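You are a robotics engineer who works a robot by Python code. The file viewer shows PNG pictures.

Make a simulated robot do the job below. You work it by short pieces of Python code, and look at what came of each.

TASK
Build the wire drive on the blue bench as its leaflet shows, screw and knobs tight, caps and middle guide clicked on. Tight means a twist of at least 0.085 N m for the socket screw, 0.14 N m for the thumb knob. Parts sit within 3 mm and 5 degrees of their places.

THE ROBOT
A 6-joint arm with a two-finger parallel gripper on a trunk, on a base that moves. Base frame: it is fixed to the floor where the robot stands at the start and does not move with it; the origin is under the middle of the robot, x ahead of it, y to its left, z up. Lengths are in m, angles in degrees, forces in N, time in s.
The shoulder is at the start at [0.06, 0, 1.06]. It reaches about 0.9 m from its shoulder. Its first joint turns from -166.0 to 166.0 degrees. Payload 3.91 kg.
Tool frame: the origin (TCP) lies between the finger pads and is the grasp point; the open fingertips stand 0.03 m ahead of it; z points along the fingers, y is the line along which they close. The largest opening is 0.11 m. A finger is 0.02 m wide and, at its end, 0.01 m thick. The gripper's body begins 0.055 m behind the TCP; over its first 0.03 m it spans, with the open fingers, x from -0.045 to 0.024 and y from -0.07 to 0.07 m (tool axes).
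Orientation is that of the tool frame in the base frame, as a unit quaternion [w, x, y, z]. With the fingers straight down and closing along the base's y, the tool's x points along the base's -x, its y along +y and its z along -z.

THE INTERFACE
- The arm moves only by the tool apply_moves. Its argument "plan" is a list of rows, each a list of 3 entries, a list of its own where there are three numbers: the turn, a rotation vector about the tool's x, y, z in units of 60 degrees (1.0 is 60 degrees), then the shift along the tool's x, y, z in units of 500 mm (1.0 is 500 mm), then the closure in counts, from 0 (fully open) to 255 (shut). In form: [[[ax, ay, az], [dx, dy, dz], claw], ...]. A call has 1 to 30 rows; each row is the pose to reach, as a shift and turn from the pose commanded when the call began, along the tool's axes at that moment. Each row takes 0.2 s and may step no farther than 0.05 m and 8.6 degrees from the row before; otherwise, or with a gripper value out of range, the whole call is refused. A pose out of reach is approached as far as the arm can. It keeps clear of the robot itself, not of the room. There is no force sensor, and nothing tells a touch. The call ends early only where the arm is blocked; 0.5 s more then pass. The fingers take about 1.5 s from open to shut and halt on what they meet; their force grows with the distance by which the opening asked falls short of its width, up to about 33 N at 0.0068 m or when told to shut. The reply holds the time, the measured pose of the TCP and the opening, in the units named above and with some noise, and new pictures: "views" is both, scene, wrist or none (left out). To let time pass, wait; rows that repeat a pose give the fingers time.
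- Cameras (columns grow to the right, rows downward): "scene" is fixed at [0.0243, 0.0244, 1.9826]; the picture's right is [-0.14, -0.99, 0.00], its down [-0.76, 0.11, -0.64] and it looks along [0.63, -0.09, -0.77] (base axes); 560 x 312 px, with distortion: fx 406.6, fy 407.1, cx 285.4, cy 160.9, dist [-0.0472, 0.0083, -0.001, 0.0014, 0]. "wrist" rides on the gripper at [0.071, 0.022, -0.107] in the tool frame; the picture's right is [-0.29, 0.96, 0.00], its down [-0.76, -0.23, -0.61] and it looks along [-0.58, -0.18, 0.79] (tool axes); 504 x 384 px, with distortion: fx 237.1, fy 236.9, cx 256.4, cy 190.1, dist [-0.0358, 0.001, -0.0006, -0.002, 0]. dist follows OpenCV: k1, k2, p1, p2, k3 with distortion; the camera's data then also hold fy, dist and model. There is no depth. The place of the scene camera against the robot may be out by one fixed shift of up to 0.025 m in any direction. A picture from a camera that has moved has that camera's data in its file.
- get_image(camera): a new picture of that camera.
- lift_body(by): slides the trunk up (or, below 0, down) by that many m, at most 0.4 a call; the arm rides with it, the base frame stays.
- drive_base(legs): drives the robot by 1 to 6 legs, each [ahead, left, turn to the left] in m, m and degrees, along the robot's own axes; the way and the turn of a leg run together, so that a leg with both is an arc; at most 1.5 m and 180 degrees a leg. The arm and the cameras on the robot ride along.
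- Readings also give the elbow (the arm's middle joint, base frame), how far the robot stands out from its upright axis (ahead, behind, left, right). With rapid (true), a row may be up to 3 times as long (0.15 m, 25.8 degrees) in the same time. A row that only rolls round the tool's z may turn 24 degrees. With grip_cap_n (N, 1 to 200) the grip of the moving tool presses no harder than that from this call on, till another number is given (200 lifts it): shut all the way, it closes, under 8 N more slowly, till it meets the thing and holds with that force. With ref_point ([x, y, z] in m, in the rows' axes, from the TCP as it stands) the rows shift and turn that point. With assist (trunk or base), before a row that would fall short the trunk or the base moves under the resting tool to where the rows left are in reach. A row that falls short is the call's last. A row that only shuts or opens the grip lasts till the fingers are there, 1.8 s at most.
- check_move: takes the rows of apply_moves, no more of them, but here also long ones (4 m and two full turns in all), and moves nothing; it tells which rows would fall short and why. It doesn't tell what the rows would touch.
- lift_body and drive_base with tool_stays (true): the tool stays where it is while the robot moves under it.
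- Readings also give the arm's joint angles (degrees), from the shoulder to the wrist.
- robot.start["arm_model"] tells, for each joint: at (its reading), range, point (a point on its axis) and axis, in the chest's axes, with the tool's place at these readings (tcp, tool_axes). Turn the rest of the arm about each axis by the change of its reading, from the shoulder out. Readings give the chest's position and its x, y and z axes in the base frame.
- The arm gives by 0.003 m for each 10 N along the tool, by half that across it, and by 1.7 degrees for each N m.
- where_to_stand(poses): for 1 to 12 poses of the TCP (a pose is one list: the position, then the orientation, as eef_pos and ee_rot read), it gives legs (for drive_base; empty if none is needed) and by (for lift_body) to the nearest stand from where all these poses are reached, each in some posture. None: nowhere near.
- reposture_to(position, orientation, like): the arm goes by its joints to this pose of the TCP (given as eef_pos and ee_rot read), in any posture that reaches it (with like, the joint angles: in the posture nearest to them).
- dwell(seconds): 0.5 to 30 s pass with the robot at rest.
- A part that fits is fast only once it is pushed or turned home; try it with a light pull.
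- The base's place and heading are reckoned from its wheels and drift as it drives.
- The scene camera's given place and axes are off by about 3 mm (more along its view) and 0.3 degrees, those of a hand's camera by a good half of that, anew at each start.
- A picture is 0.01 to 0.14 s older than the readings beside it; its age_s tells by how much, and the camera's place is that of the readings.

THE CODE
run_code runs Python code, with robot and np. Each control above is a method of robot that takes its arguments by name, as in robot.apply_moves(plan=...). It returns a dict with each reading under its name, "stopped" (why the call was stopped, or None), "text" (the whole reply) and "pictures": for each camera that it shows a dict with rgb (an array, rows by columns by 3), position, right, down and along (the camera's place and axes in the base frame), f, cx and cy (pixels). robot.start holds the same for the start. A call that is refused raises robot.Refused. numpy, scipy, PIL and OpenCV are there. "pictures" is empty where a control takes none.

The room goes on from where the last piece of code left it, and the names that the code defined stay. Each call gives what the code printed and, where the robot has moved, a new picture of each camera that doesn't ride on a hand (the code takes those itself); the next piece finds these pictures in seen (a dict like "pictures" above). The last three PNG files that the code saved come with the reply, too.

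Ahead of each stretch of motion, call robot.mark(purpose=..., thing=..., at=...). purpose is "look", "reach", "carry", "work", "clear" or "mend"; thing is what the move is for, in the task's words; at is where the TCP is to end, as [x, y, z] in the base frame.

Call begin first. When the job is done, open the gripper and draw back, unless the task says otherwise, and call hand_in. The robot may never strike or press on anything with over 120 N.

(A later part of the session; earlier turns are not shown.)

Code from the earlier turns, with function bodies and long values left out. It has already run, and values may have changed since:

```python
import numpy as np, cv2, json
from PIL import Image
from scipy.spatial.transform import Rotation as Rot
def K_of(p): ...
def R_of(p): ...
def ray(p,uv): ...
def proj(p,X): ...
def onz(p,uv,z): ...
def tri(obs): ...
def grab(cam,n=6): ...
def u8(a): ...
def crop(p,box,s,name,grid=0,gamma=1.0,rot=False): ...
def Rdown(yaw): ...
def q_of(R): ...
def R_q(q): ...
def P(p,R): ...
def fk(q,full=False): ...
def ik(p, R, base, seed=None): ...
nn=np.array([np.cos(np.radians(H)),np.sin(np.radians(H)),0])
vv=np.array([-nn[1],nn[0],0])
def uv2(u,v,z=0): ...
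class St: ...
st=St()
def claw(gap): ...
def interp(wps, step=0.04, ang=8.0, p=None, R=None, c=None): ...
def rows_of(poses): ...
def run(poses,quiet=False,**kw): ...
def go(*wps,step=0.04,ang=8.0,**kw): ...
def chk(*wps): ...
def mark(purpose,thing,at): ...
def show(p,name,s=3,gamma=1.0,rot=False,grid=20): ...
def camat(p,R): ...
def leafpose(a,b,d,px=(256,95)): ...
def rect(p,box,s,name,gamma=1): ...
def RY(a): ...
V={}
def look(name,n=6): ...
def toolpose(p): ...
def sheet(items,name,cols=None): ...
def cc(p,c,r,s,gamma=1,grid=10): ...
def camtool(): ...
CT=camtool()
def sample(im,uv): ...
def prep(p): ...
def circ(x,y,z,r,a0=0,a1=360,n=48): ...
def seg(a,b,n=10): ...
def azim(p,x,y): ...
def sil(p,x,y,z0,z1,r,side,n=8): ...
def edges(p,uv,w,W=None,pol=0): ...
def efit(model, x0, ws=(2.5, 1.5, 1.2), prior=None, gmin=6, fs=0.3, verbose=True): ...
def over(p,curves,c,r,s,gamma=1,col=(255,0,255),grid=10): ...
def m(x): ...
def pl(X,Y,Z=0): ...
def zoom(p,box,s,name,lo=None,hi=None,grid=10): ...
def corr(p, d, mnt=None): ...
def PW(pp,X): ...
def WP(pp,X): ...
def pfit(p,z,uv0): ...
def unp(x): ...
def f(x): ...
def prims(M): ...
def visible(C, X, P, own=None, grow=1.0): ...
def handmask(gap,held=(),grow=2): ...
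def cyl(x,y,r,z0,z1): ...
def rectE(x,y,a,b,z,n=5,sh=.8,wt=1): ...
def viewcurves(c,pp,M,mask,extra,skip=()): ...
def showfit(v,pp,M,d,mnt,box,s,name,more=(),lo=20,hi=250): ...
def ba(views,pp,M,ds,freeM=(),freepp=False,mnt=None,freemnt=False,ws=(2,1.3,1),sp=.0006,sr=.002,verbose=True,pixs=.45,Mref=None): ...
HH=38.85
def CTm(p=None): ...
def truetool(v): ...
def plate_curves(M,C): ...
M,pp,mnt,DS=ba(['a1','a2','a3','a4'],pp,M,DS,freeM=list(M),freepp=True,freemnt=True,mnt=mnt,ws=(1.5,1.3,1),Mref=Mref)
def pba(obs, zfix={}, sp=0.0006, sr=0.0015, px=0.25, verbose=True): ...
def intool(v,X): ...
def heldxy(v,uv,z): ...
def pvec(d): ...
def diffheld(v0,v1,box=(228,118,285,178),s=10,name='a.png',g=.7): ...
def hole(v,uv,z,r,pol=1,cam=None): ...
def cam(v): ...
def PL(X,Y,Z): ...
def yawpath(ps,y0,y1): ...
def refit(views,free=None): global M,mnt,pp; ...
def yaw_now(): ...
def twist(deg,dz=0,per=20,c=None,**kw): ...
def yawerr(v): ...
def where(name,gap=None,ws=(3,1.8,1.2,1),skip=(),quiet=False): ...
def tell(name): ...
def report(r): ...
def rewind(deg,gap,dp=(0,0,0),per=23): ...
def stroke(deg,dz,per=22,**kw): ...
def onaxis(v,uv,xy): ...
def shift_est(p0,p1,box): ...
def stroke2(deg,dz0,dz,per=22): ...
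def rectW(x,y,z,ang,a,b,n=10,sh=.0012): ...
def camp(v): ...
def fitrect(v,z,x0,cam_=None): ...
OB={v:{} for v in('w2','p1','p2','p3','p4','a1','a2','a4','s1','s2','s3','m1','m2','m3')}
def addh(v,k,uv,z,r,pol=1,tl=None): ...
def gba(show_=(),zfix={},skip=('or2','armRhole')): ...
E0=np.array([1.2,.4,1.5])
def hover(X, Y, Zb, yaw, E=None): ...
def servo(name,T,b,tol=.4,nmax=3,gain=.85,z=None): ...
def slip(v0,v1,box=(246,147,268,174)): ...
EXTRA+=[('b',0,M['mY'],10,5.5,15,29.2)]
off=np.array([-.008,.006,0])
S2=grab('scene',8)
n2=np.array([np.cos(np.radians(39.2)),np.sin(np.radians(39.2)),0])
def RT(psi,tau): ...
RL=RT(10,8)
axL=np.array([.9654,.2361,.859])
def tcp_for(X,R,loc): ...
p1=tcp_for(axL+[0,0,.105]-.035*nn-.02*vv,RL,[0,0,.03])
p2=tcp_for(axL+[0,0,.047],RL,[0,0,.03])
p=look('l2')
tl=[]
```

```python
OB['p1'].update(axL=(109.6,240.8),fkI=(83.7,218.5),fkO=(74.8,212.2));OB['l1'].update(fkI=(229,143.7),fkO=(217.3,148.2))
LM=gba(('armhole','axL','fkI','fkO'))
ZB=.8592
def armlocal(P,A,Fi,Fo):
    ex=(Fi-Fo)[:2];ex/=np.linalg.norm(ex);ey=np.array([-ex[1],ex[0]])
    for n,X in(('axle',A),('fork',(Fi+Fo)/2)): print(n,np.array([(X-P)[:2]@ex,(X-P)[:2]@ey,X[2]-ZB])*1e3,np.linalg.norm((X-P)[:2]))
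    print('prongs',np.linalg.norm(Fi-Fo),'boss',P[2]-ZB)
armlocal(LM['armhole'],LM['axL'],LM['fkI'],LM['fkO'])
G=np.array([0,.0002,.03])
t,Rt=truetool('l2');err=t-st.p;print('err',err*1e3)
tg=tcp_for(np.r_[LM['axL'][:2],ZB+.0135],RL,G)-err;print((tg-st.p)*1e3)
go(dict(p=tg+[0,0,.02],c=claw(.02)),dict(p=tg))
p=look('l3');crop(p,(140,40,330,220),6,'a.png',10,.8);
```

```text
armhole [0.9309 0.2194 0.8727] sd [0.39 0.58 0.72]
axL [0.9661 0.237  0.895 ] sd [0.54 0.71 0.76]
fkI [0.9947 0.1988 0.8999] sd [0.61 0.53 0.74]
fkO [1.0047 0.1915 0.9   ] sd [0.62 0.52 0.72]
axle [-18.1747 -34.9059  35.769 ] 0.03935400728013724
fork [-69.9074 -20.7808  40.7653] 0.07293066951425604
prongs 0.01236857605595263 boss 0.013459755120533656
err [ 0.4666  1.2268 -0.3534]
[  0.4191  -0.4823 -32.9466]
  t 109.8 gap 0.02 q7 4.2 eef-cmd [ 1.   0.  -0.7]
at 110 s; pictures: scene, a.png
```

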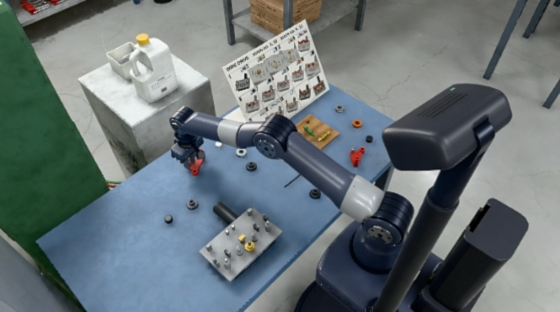

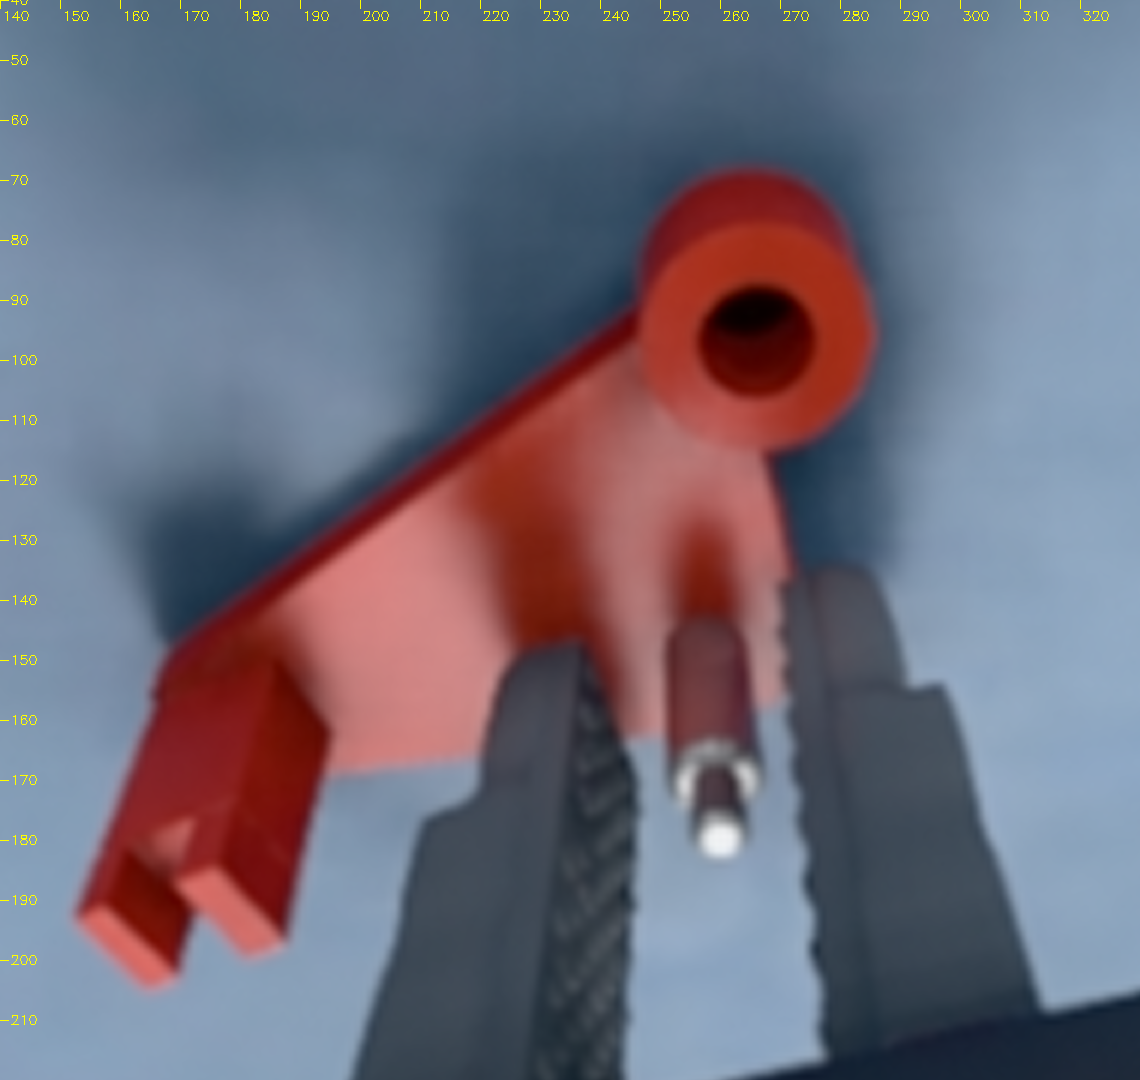

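```python
addh('l3','armhole',(266.2,96.8),.8727,.005);OB['l3'].update(axL=(260,179.9),fkI=(178.4,191.8),fkO=(161,197.7))
LM=gba(('armhole','axL','fkI','fkO'));armlocal(LM['armhole'],LM['axL'],LM['fkI'],LM['fkO'])
AT={k:intool('l3',LM[k]) for k in('armhole','axL','fkI','fkO')};up=truetool('l3')[1].inv().apply([0,0,1]);print(AT,up)
go(dict(c=255));look('l4')
mark('carry','left pressure arm',PL(-29.7,13.2,44))
go(dict(p=st.p+[0,0,.03]-.01*nn));look('l5')
for v in('l4','l5'):
    print(v,hole(v,(266.2,96.8),AT['armhole'][2],.005,cam=CTm(V[v])),shift_est(V['l3'],V[v],(168,183,190,201)),shift_est(V['l3'],V[v],(254,84,279,109)))
sheet([crop(V[v],(140,55,300,215),5,None,10,.8) for v in('l4','l5')],'a.png')
```

```text
armhole [0.931  0.2192 0.8729] sd [0.35 0.48 0.67]
axL [0.9663 0.2367 0.8955] sd [0.51 0.59 0.69]
fkI [0.9948 0.1987 0.9   ] sd [0.56 0.42 0.63]
fkO [1.0049 0.1915 0.8999] sd [0.57 0.41 0.6 ]
axle [-18.5685 -34.7389  36.2643] 0.03939010320369833
fork [-70.0666 -20.2758  40.7393] 0.07294130575363114
prongs 0.012384084501663766 boss 0.013745549376083521
{'armhole': array([0.0349, 0.0159, 0.0241]), 'axL': array([-0.0043,  0.0009,  0.0068]), 'fkI': array([ 0.0049, -0.0457,  0.001 ]), 'fkO': array([ 0.0037, -0.058 ,  0.0013])} [-0.1379 -0.0015 -0.9904]
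  t 110.3 gap 0.0089 q7 4.2 eef-cmd [ 1.1  0.2 -0.6] 
  t 110.9 gap 0.0089 q7 4.4 eef-cmd [-0.6 -0.1 -1.7] 
l4 (array([264.9891,  97.1126]), np.float64(0.005081599943539173)) (array([-1.4859, -0.5236]), np.float64(0.003040847600071897)) (array([-1.349 ,  0.1053]), np.float64(0.02064222132310493))
l5 (array([264.8518,  96.6582]), np.float64(0.005202664315199545)) (array([-1.4994, -0.5351]), np.float64(0.0030637916909819134)) (array([-0.8933,  4.2508]), np.float64(0.3454866373496377))
at 111 s; pictures: scene, a.png
```

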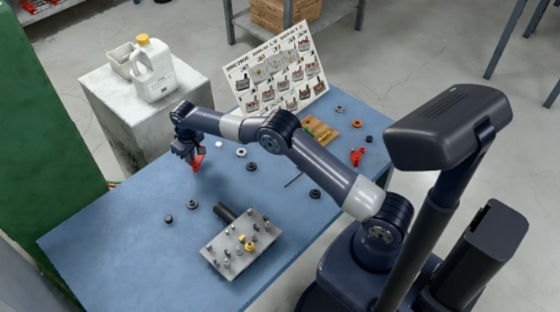

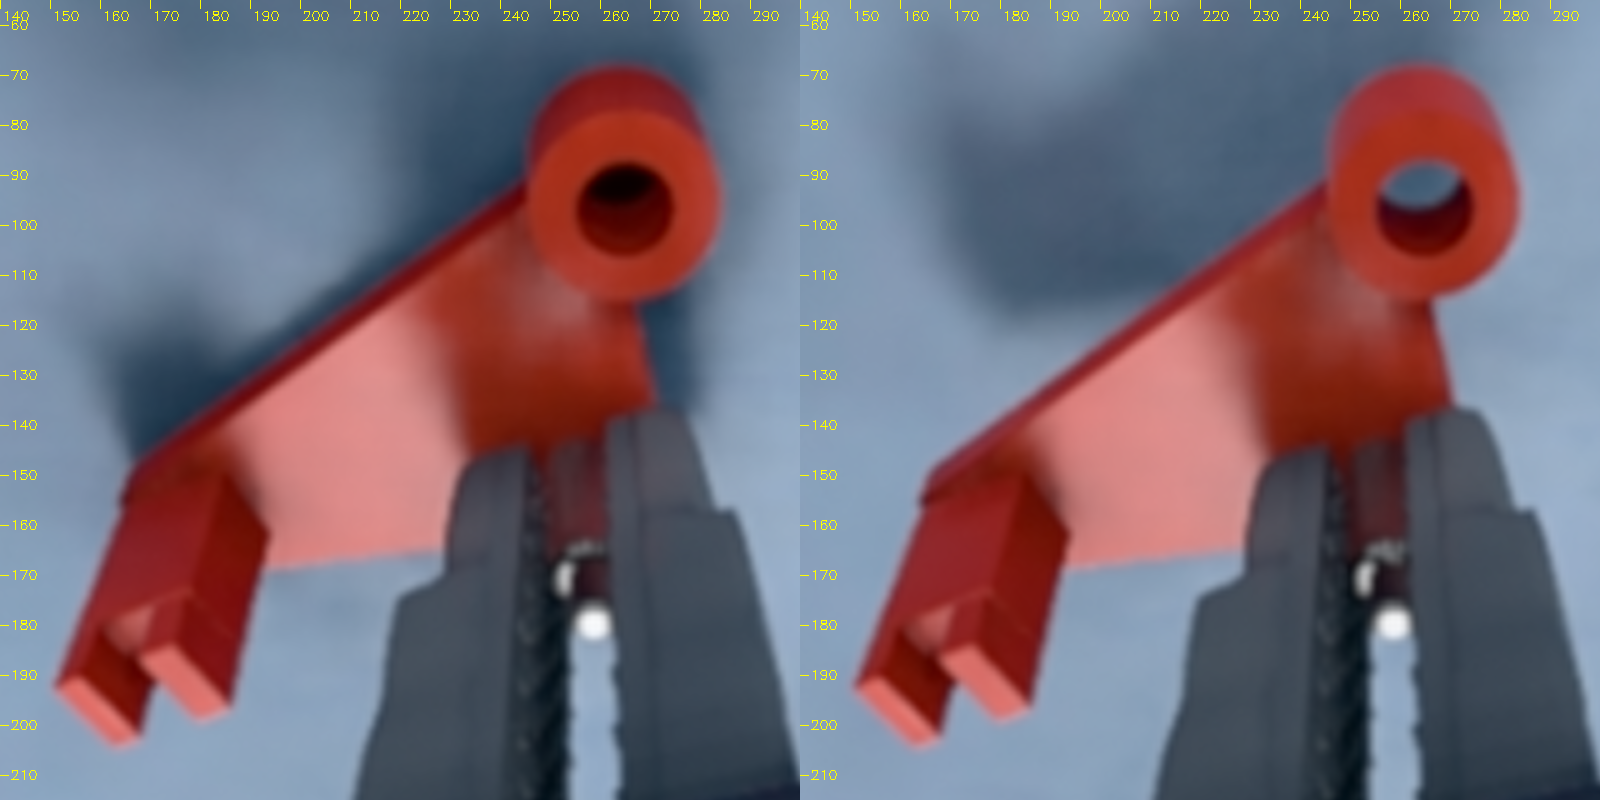

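```python
def ringfit(v,uv,z,ri,ro,far=True):
    c=camp(v);X=onz(c,uv,z);az=azim(c,*X[:2])
    x=efit(lambda x:[(c,circ(x[0],x[1],z,x[2],0,352,46)),(c,circ(x[0],x[1],z,x[3],0,352,60))],[X[0],X[1],ri,ro],ws=(2.5,1.5,1.2),verbose=False);return x,over(c,[circ(x[0],x[1],z,x[2]),circ(x[0],x[1],z,x[3])],uv,34,6,.8,grid=0)
tl=[]
for a in(('l1',(70.3,54.2),.8712,.009,.018),('p1',(90.8,96),.8712,.009,.018),('s1',(66.4,99.5),.8712,.009,.018),('m2',(348.4,90.9),.8712,.009,.018),('w2',(264.5,26.5),.8712,.009,.018)):
    x,im=ringfit(*a);print(a[0],x*1e3);tl.append(im)
def unwrap(v,X,z,r0,r1,name=None):
    c=camp(v);a=np.radians(np.arange(0,360,.5));r=np.linspace(r1,r0,60)
    P_=np.stack([X[0]+r[:,None]*np.cos(a),X[1]+r[:,None]*np.sin(a),np.full((60,720),z)],-1)
    return sample(c['pre'],proj(c,P_.reshape(-1,3)).reshape(60,720,2))
def teeth(v,X,z,r,ns=range(16,32)):
    c=camp(v);a=np.radians(np.arange(0,360,1.));I=sample(c['pre'],proj(c,np.c_[X[0]+r*np.cos(a),X[1]+r*np.sin(a),np.full(360,z)])).mean(1)
    F_=np.fft.rfft(I-I.mean());n=max(ns,key=lambda n:abs(F_[n]));return n,round(abs(F_[n])/180,1)
for v,k in(('p1','gear1'),('p2','gear1'),('m3','gear4'),('m1','gear4'),('a2','gear2'),('w2','gear3')): print(v,k,teeth(v,LM[k],.868,.0182))
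print(teeth('p2',LM['pin'],.869,.014))
sheet(tl,'a.png',4)
sheet([over(camp(v),[circ(*LM[k][:2],.8685,.0195),circ(*LM[k][:2],LM[k][2],.0088)],proj(cam(v),LM[k]-[0,0,.01]),45,8,.5) for v,k in(('p1','gear1'),('m3','gear4'))],'b.png')
```

```text
l1 [1000.2782   52.9669    9.2616   18.2707]
p1 [999.964   52.4723   8.9705  18.578 ]
s1 [1177.8801 -353.0777    9.2043   18.2599]
m2 [1083.8489 -400.1142    9.199    18.501 ]
w2 [ 854.8173 -251.5373    8.9546   18.4968]
p1 gear1 (24, np.float64(18.8))
p2 gear1 (23, np.float64(26.2))
m3 gear4 (23, np.float64(18.3))
m1 gear4 (23, np.float64(11.5))
a2 gear2 (16, np.float64(3.5))
w2 gear3 (23, np.float64(4.2))
(19, np.float64(15.7))
at 111 s; pictures: a.png, b.png
```

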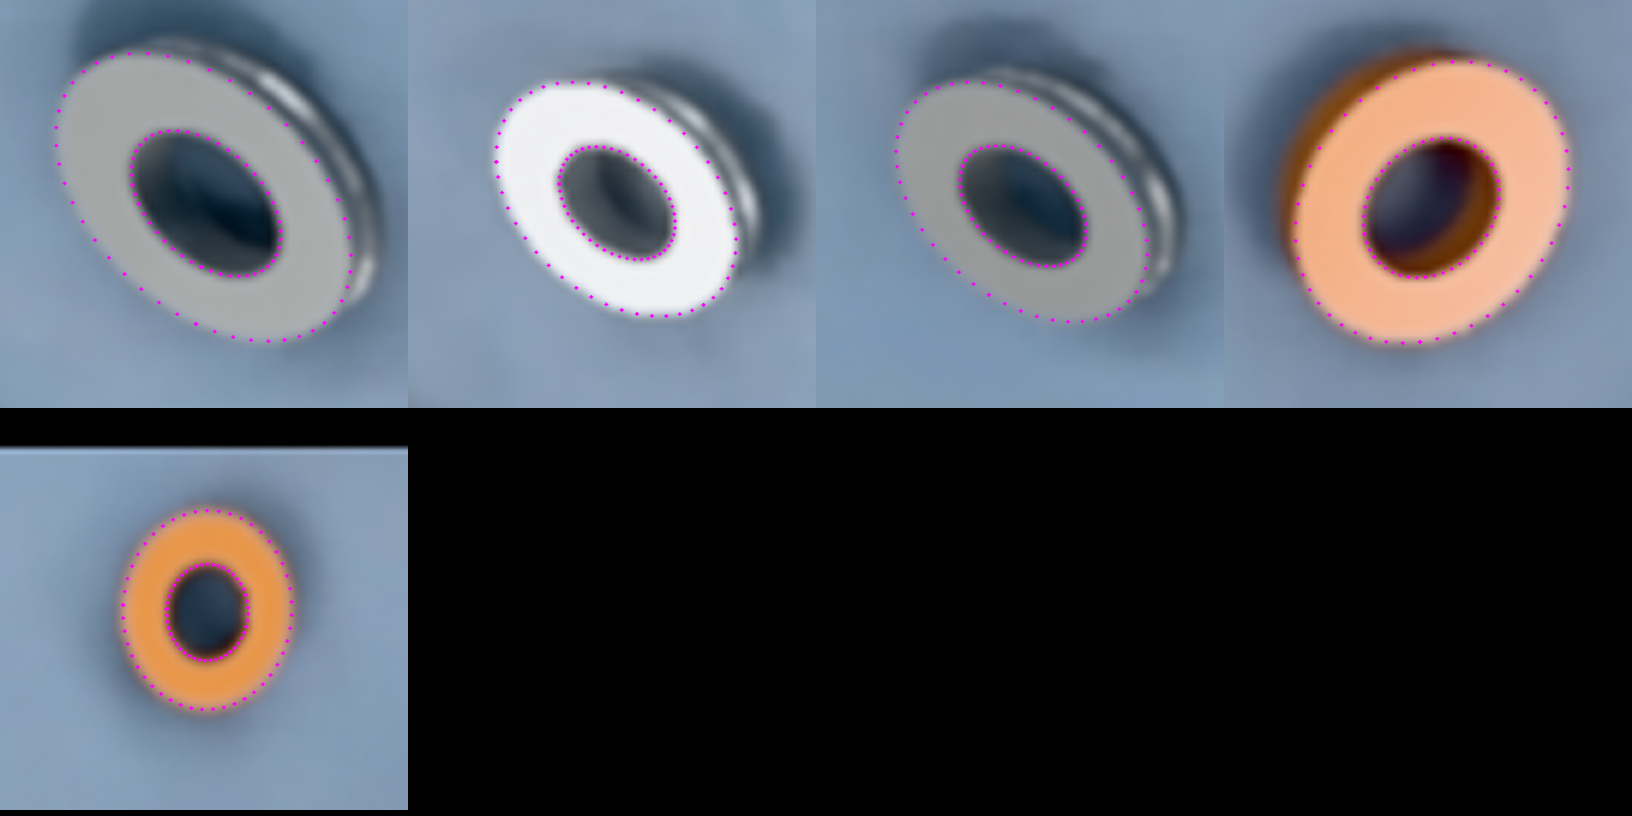

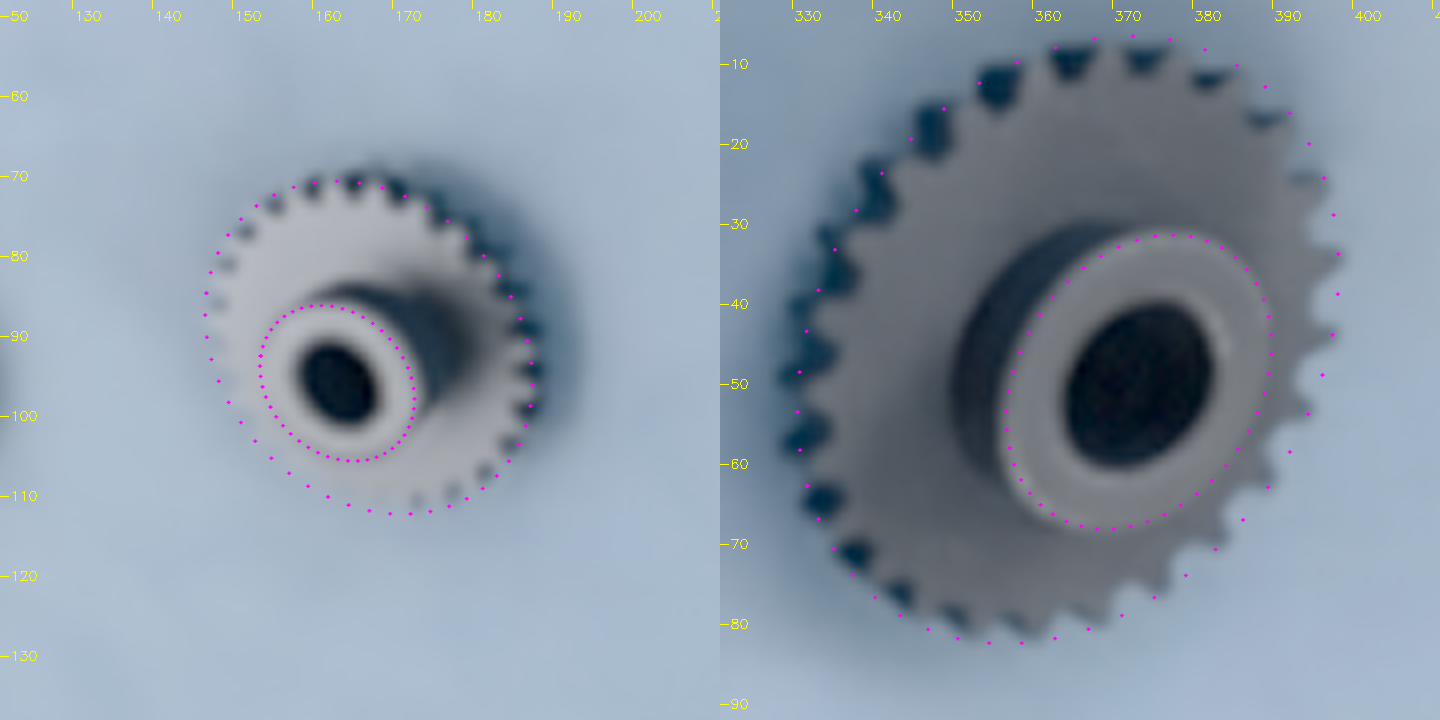

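```python
def onplane(c,uv,X0,n):
    d=ray(c,uv);o=np.array(c['position']);return o+d*((X0-o)@n)/(d@n)
q=CTm()
new={'armhole':(264.92,96.9),'axL':(258.7,179.8),'fkI':(178.4-1.5,191.8-.53),'fkO':(161-1.5,197.7-.6)}
AH={k:onplane(q,new[k],AT[k],up) for k in AT};print({k:np.round((AH[k]-AT[k])*1e3,2) for k in AT})
def place_R(up,vec_t,ang_plate):
    # hand orientation that makes tool vector `up` vertical and vec_t point at plate angle ang_plate
    a=vec_t-up*(vec_t@up);a/=np.linalg.norm(a);w=pvec([np.cos(np.radians(ang_plate)),np.sin(np.radians(ang_plate)),0]);w/=np.linalg.norm(w);z=np.array([0,0,1.])
    return Rot.from_matrix(np.c_[w,z,np.cross(w,z)]@np.c_[a,up,np.cross(a,up)].T)
# nominal direction pivot->fork: (-69.8,-21); one degree open
angF=np.degrees(np.arctan2(-21,-69.8))-.7
Rp=place_R(up,(AH['fkI']+AH['fkO'])/2-AH['armhole'],angF)
x_=Rp.apply([-1,0,0]);psi=np.degrees(np.arctan2(x_[1],x_[0]))-HH;psi%=360;print('psi',psi)
bot=AH['armhole']-up*.0137
def blob(X,r,h): 
    return np.r_[circ(X[0],X[1],X[2],r,n=16),circ(*(X-up*h),r,n=16)]
plateT=np.r_[blob(AH['armhole'],.0105,.0137),blob(AH['axL']-up*.028,.012,.008),blob((AH['fkI']+AH['fkO'])/2-up*.033,.012,.008)]
HELD=dict(top=bot,h=0,mask=[plateT,blob((AH['fkI']+AH['fkO'])/2,.0115,.04)],pts=dict(axle=AH['axL'],fork=(AH['fkI']+AH['fkO'])/2))
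def hoverR(X,Y,Zb,R,E=None):
    E=E0 if E is None else E
    return PL(X-E[0],Y-E[1],Zb-E[2])-R.apply(HELD['top']+[0,0,HELD['h']])
def turnpath(ps,R1,dpsi):
    # positions ps, turning about the vertical by dpsi while blending the rest
    L=np.cumsum([np.linalg.norm(b-a) for a,b in zip([st.p]+ps[:-1],ps)]);L/=L[-1];Rz=lambda a:Rot.from_euler('z',a,degrees=True)
    rest=((Rz(dpsi)*st.R).inv()*R1).as_rotvec();P_=np.array([st.p]+ps);L0=np.r_[0,L]
    ts=np.unique(np.r_[L,np.linspace(0,1,int(abs(dpsi)//90)+2)[1:]]);ts=ts[np.r_[np.diff(ts)>.02,True]]
    return [dict(p=np.array([np.interp(t,L0,P_[:,i]) for i in range(3)]),R=Rz(dpsi*t)*st.R*Rot.from_rotvec(rest*t)) for t in ts]
E0=np.array([1.8,.2,1.0])
tg=hoverR(-M['pX'],M['pY'],50,Rp)
ps=[st.p+[0,0,.04]-.05*nn,tg+[0,0,.025]+.07*nn,tg]
w=turnpath(ps,Rp,psi-10);print(chk(*w))
go(*w,step=.045)
def tell2(name):
    t,Rt=truetool(name)
    for k,X in HELD['pts'].items(): print('   ',k,np.round(WP(pp,t+Rt.apply(X)),2),end='')
    print('  level',np.round(np.degrees(WP(pp,pp[:3]+Rt.apply(up))[:2]/1e3),2))
b=where('l6');tell2('l6');showfit('l6',pp,M,DS['l6'],mnt,(60,0,460,260),4,'a.png');
```

```text
{'armhole': array([ 0.37, -0.55, -0.05]), 'axL': array([ 0.03, -0.85, -0.  ]), 'fkI': array([ 0.72, -0.57, -0.1 ]), 'fkO': array([ 0.83, -0.42, -0.11])}
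psi 174.47606435117015
every row is in reach
  t 116.4 gap 0.0089 q7 -137.7 eef-cmd [ 1.3  0.3 -0.5] 
l6 tool [-32.05  17.82  92.08] true-cmd [-0.04  0.87  0.71] tilt [-0.72 -7.96] yawerr 0.03 d [ 0.5 -0.  -0.4] HELD [-13.66  47.75  49.7 ]
    axle [-32.51  12.7   85.94]    fork [-83.65  27.69  90.27]  level [-0.13  0.1 ]
at 116 s; pictures: scene, a.png
```

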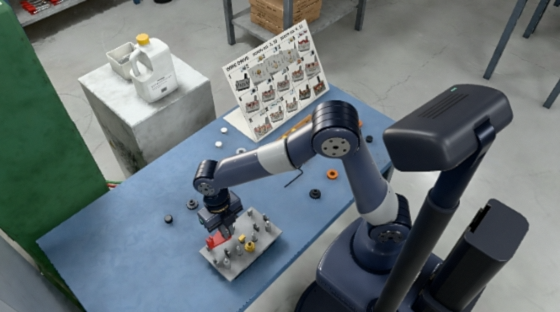

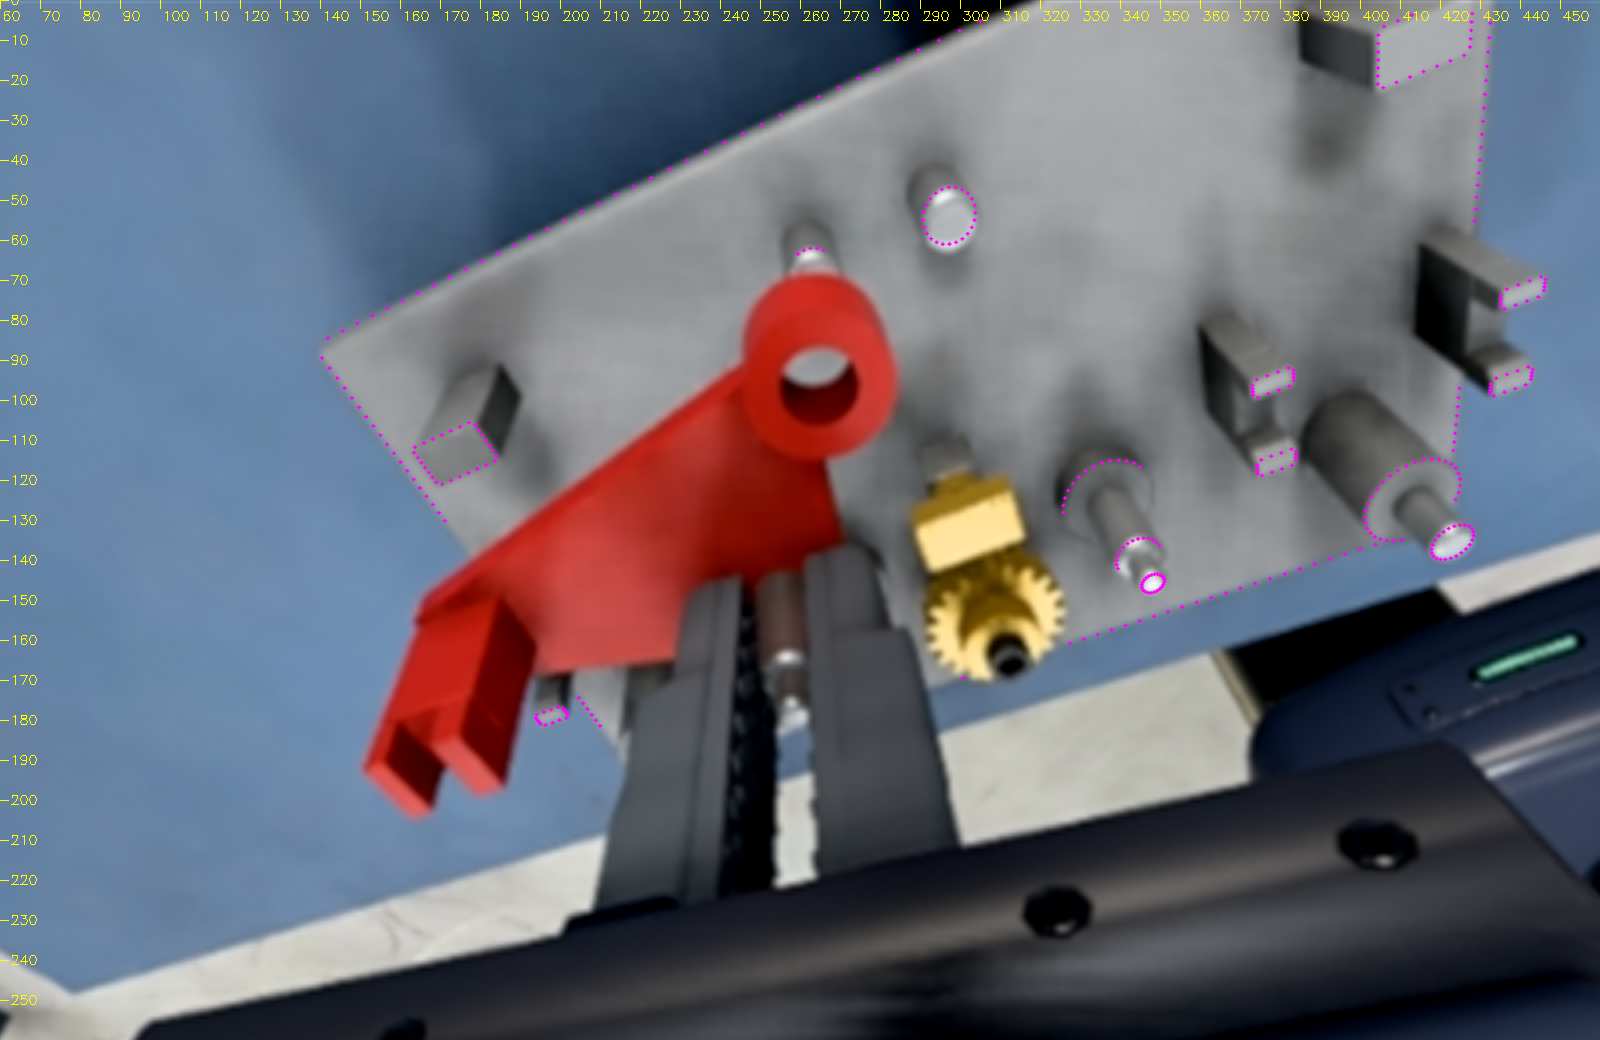

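```python
KV=['a1','a2','a3','a4','a9','s7','s12','t5','m6','m13','l6']
oldm=mnt.copy();uvs={k:proj(CTm(),X) for k,X in AH.items()}
refit(KV)
print((corr(CT,np.zeros(6),oldm)['position']-CTm()['position'])*1e3)
def remount(X,old):
    a=corr(CT,np.zeros(6),old);b_=CTm();return R_of(b_)@R_of(a).T@(X-a['position'])+b_['position']
AH={k:remount(X,oldm) for k,X in AH.items()};bot=AH['armhole']-up*.0137
HELD.update(top=bot,pts=dict(axle=AH['axL'],fork=(AH['fkI']+AH['fkO'])/2))
b=tell('l6');tell2('l6')
T=np.array([-M['pX'],M['pY']])
go(dict(p=st.p+pvec(np.r_[T,M['pZ']+3]-b),n=2));b=where('l7');tell2('l7')
Image.fromarray(over(camp('l7'),[PW(pp,circ(-M['pX'],M['pY'],M['pZ'],M['pR'],n=24))],(275,88),(45,35),12,.8)).save('a.png')
```

```text
a1 d mm [-0.54  0.03  0.24] deg [-0.11  0.07  0.11] n 439 rms 0.2
a2 d mm [0.27 0.7  0.31] deg [0.   0.06 0.  ] n 428 rms 0.21
a3 d mm [-0.25  0.07 -0.36] deg [-0.1   0.09 -0.06] n 349 rms 0.31
a4 d mm [-0.21 -0.1  -0.63] deg [ 0.04  0.09 -0.04] n 366 rms 0.18
a9 d mm [ 0.22  0.13 -0.27] deg [ 0.01  0.01 -0.02] n 455 rms 0.19
s7 d mm [ 0.61  0.25 -0.23] deg [-0.01  0.11 -0.04] n 441 rms 0.18
s12 d mm [-0.06 -0.13  0.75] deg [0.07 0.17 0.1 ] n 371 rms 0.19
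t5 d mm [-0.05 -0.45  0.19] deg [ 0.01  0.2  -0.05] n 465 rms 0.18
m6 d mm [ 0.23 -1.09  0.48] deg [-0.02 -0.02  0.01] n 520 rms 0.19
m13 d mm [-0.61  0.44  0.01] deg [0.1  0.01 0.04] n 522 rms 0.18
l6 d mm [ 0.4   0.15 -0.48] deg [-0.06  0.06 -0.03] n 329 rms 0.19
{'L': 107.2, 'W': 66.9, 'sY': -37.5, 'sZ': 21.2, 'sR': 5.3, 'sH': 2.2, 'sCR': 8.3, 'sCZ': 7.2, 'aX': 29.9, 'aY': -23.5, 'aZ': 39.1, 'aR': 2.3, 'aSZ': 30.2, 'aSR': 4.4, 'aCR': 9.6, 'aCZ': 8.0, 'rX': 81.8, 'rY': -30.8, 'rZ': 46.5, 'rR': 3.7, 'rSZ': 31.8, 'rSR': 8.8, 'pX': 12.0, 'pY': 47.0, 'pZ': 19.4, 'pR': 4.3, 'mY': -4.9, 'mZ': 20.1, 'mR': 2.6, 'mS': 5.0, 'mSZ': 12.0, 'c1': 57.6, 'c2': 99.2, 'cY': -5.0, 'cZ': 29.5, 'cT': 3.6, 'cI': 6.5, 'cO': 10.1, 'tX': 81.9, 'tY': 47.0, 'tZ': 27.7, 'tA': 6.8, 'tB': 4.0}
[0.6192 0.0777 0.9046 0.6791] 38.911976291566916 mnt [ 1.6721 -0.4725 -0.6113] [-0.0854  0.053  -0.069 ]
[-0.56   -0.0174  0.6254]
l6 tool [-31.99  17.75  92.81] true-cmd [-0.22  0.98  0.58] tilt [-0.73 -7.9 ] yawerr 0.04 d [ 0.4  0.1 -0.5] HELD [-13.57  48.34  51.02]
    axle [-32.39  13.24  87.24]    fork [-83.53  28.2   91.63]  level [-0.13  0.04]
  t 117.2 gap 0.0089 q7 -138.2 eef-cmd [-0.5 -2.6  0. ] 
l7 tool [-29.34  15.38  65.57] true-cmd [ 0.86 -0.08  1.96] tilt [-0.73 -7.99] yawerr 0.02 d [ 0.4 -0.5 -1. ] HELD [-10.9   45.9   23.73]
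    axle [-29.73  10.86  60.  ]    fork [-80.87  25.85  64.37]  level [-0.12  0.14]
at 117 s; pictures: scene, a.png
```

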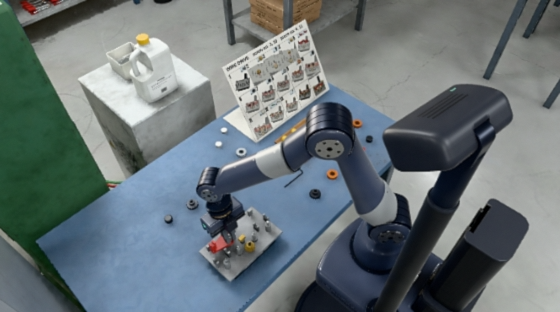

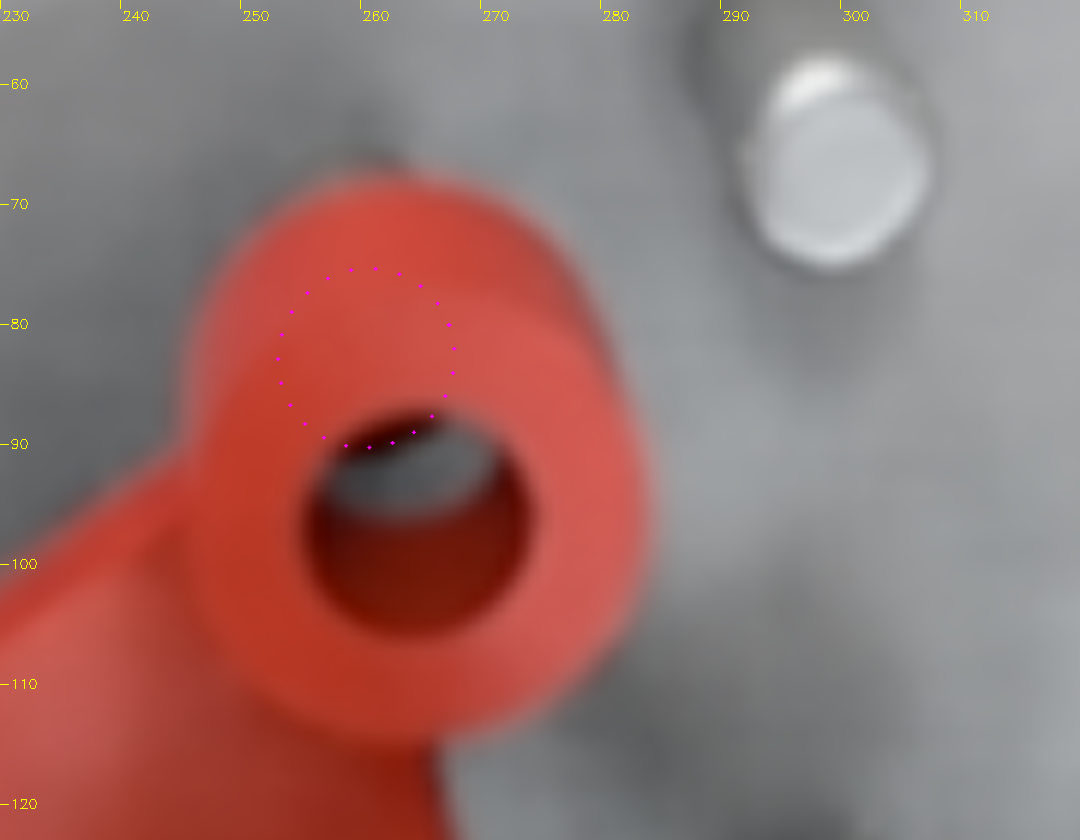

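```python
b=servo('l8',T,b,tol=.35,z=21)
last=[k for k in V][-1]
Image.fromarray(over(camp(last),[PW(pp,circ(-M['pX'],M['pY'],M['pZ'],M['pR'],n=24))],(275,88),(45,35),10,.8)).save('a.png')
if np.linalg.norm(b[:2]-T)<.5:
    go(dict(p=st.p+pvec(np.r_[(T-b[:2])*.7,15-b[2]]),n=2));b=where('l9');tell2('l9')
    print(hole('l9',(264.9,96.9),AH['armhole'][2],.005,cam=CTm(V['l9'])))
    Image.fromarray(cc(V['l9'],(265,88),35,10,.8)).save('b.png')
```

```text
l8_0 tool [-30.3   17.28  63.82] true-cmd [0.82 0.85 2.12] tilt [-0.8  -7.89] yawerr 0.03 d [ 0.5  0.7 -0.3] HELD [-11.92  47.87  22.  ]
l8_1 tool [-30.61  17.16  62.95] true-cmd [0.58 1.45 1.95] tilt [-0.81 -7.92] yawerr 0.04 d [-0.1  0.6  0.1] HELD [-12.24  47.74  21.11]
l8_2 tool [-30.35  16.12  62.84] true-cmd [0.62 1.   1.92] tilt [-0.77 -7.9 ] yawerr 0.04 d [-0.1  0.5 -0.6] HELD [-11.96  46.71  21.03]
  t 119.4 gap 0.0089 q7 -138.4 eef-cmd [ 0.2 -1.  -0. ] 
l9 tool [-30.31  16.42  55.92] true-cmd [0.69 1.08 1.03] tilt [-0.81 -7.96] yawerr 0.00 d [-0.4  0.5 -0.4] HELD [-11.92  46.96  14.07]
    axle [-30.71  11.91  50.35]    fork [-81.84  26.91  54.79]  level [-0.05  0.11]
(array([264.813 ,  96.9532]), np.float64(0.005092766073178951))
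at 119 s; pictures: scene, a.png, b.png
```

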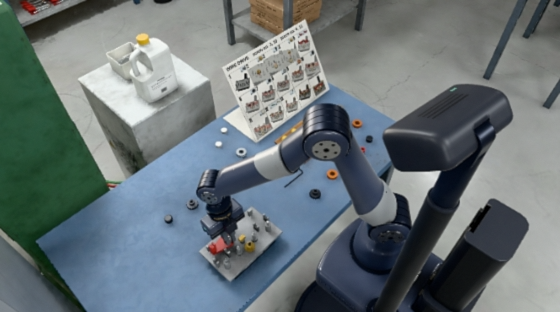

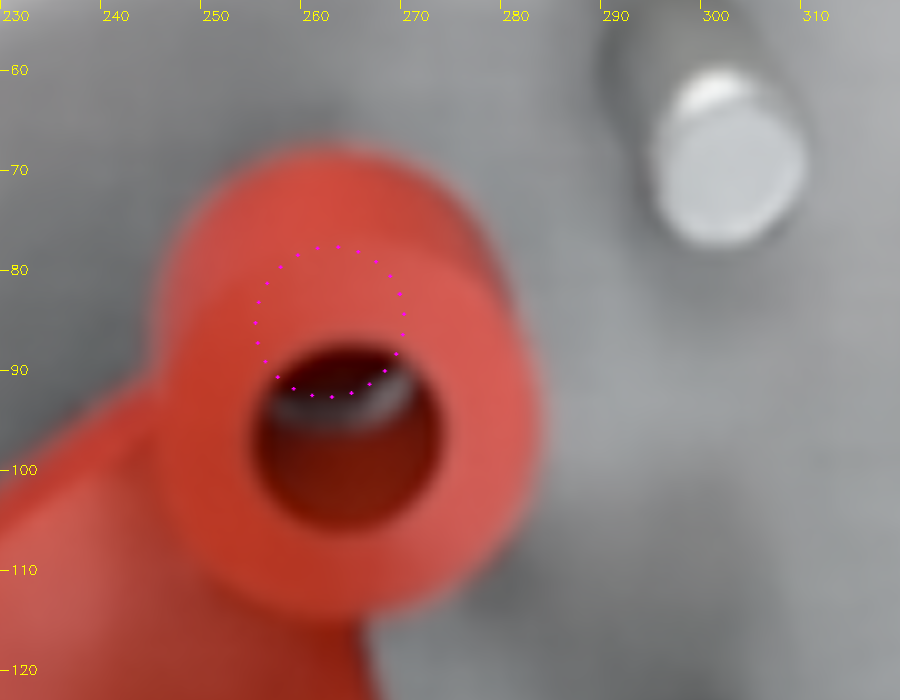

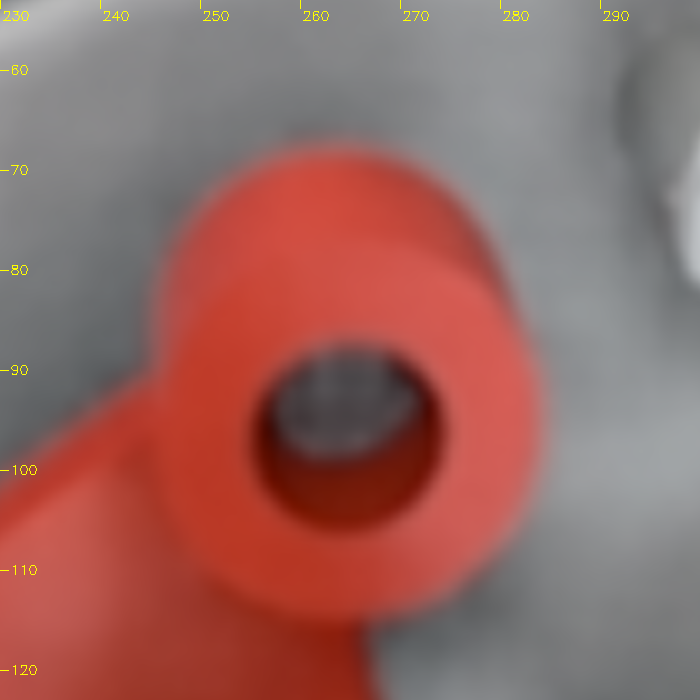

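```python
go(dict(p=st.p+pvec([0,0,-14.6]),n=3));b=where('l10');tell2('l10')
print(hole('l10',(264.9,96.9),AH['armhole'][2],.005,cam=CTm(V['l10'])))
# axle by its foot in l3
c=camp('l3')
for zt_ in(.007,.008,.009):
    X=onz(c,(257.7,142.3),ZB+zt_);az=np.radians(azim(c,*X[:2]));X=X-.0044*np.array([np.cos(az),np.sin(az),0]);print(zt_,np.linalg.norm((X-LM['armhole'])[:2]))
showfit('l10',pp,M,DS['l10'],mnt,(100,0,480,240),4,'a.png',more=[PW(pp,circ(-M['pX'],M['pY'],M['pZ'],M['pR'],n=24))]);
```

```text
t 120.2 gap 0.0089 q7 -138.6 eef-cmd [ 0.2 -0.3  1.7] 
l10 tool [-30.35  16.62  43.52] true-cmd [0.65 1.29 3.22] tilt [-0.83 -7.91] yawerr 0.02 d [-0.6  0.3 -0.6] HELD [-11.99  47.2    1.68]
    axle [-30.75  12.12  37.94]    fork [-81.88  27.1   42.42]  level [-0.03  0.05]
(array([264.4081,  96.7927]), np.float64(0.005373299055102335))
0.007 0.03738164123874296
0.008 0.03672588324215301
0.009 0.0360705058010037
at 120 s; pictures: scene, a.png
```

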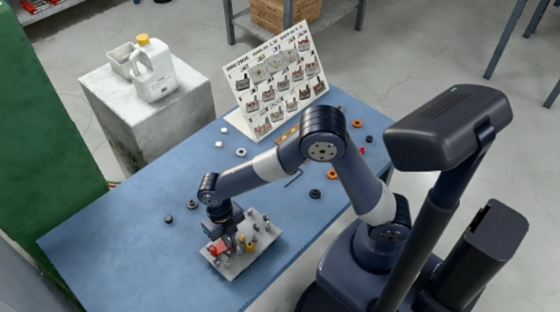

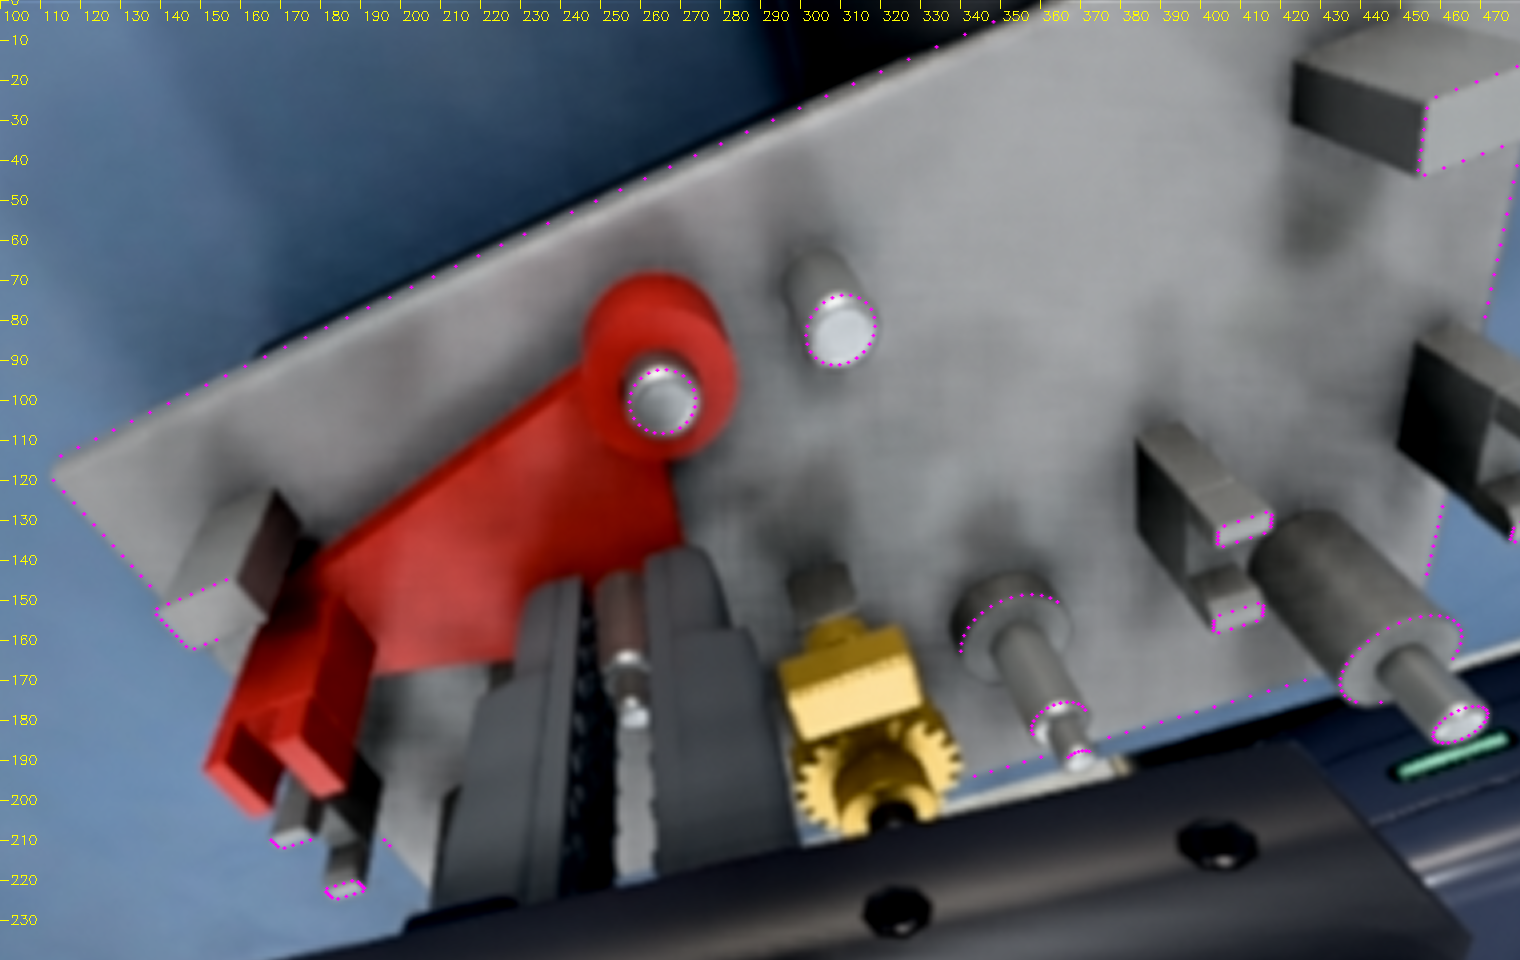

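```python
mark('clear','left pressure arm',st.p+[0,0,.05])
go(dict(p=st.p+pvec([0,0,1.5]),c=claw(.018),n=2),dict(p=st.p+[0,0,.055]))
HELD=None
EXL=[('c',-12,47,10.5,0,15),('c',-30,13,4.5,0,38),('c',-30,13,11,0,8.5),('b',-81.8,27,9,7,0,42.5),('c',-50,25,14,0,8.5),('c',-65,26,11,0,8.5),('c',-28,34,12,0,8.5)]
EXTRA+=EXL
where('l11');crop(V['l11'],(140,40,380,200),5,'b.png',10,.8)
aR=np.array([.9395,-.3455,.859]);pR=np.array([.9484,-.383,.873]);d=WP(pp,pR)-WP(pp,aR);dirR=np.degrees(np.arctan2(d[1],d[0]));print(dirR)
# final: pivot direction 117.5 at psi 200  -> pick psi
psiR=200-(117.5-dirR);print(psiR)
mark('reach','right pressure arm',aR+[0,0,.044])
ps=[PL(90,10,125),aR+[0,0,.135]+.045*vv-.01*nn]
go(*turnpath(ps,RY(psiR+15),psiR+15-174.5),step=.045)
show(look('r1'),'a.png',2.5)
```

```text
t 121.7 gap 0.0181 q7 -137.6 eef-cmd [ 0.5  0.7 -0.3] 
l11 tool [-31.64  17.76  95.99] true-cmd [-0.65  2.42  0.7 ] tilt [-0.74 -7.91] yawerr 0.02 d [ 1.4  0.9 -0.1]
-25.560797602417257
56.93920239758273
  t 125.8 gap 0.0181 q7 -110.7 eef-cmd [-1.   0.5 -1.2]
at 126 s; pictures: scene, b.png, a.png
```

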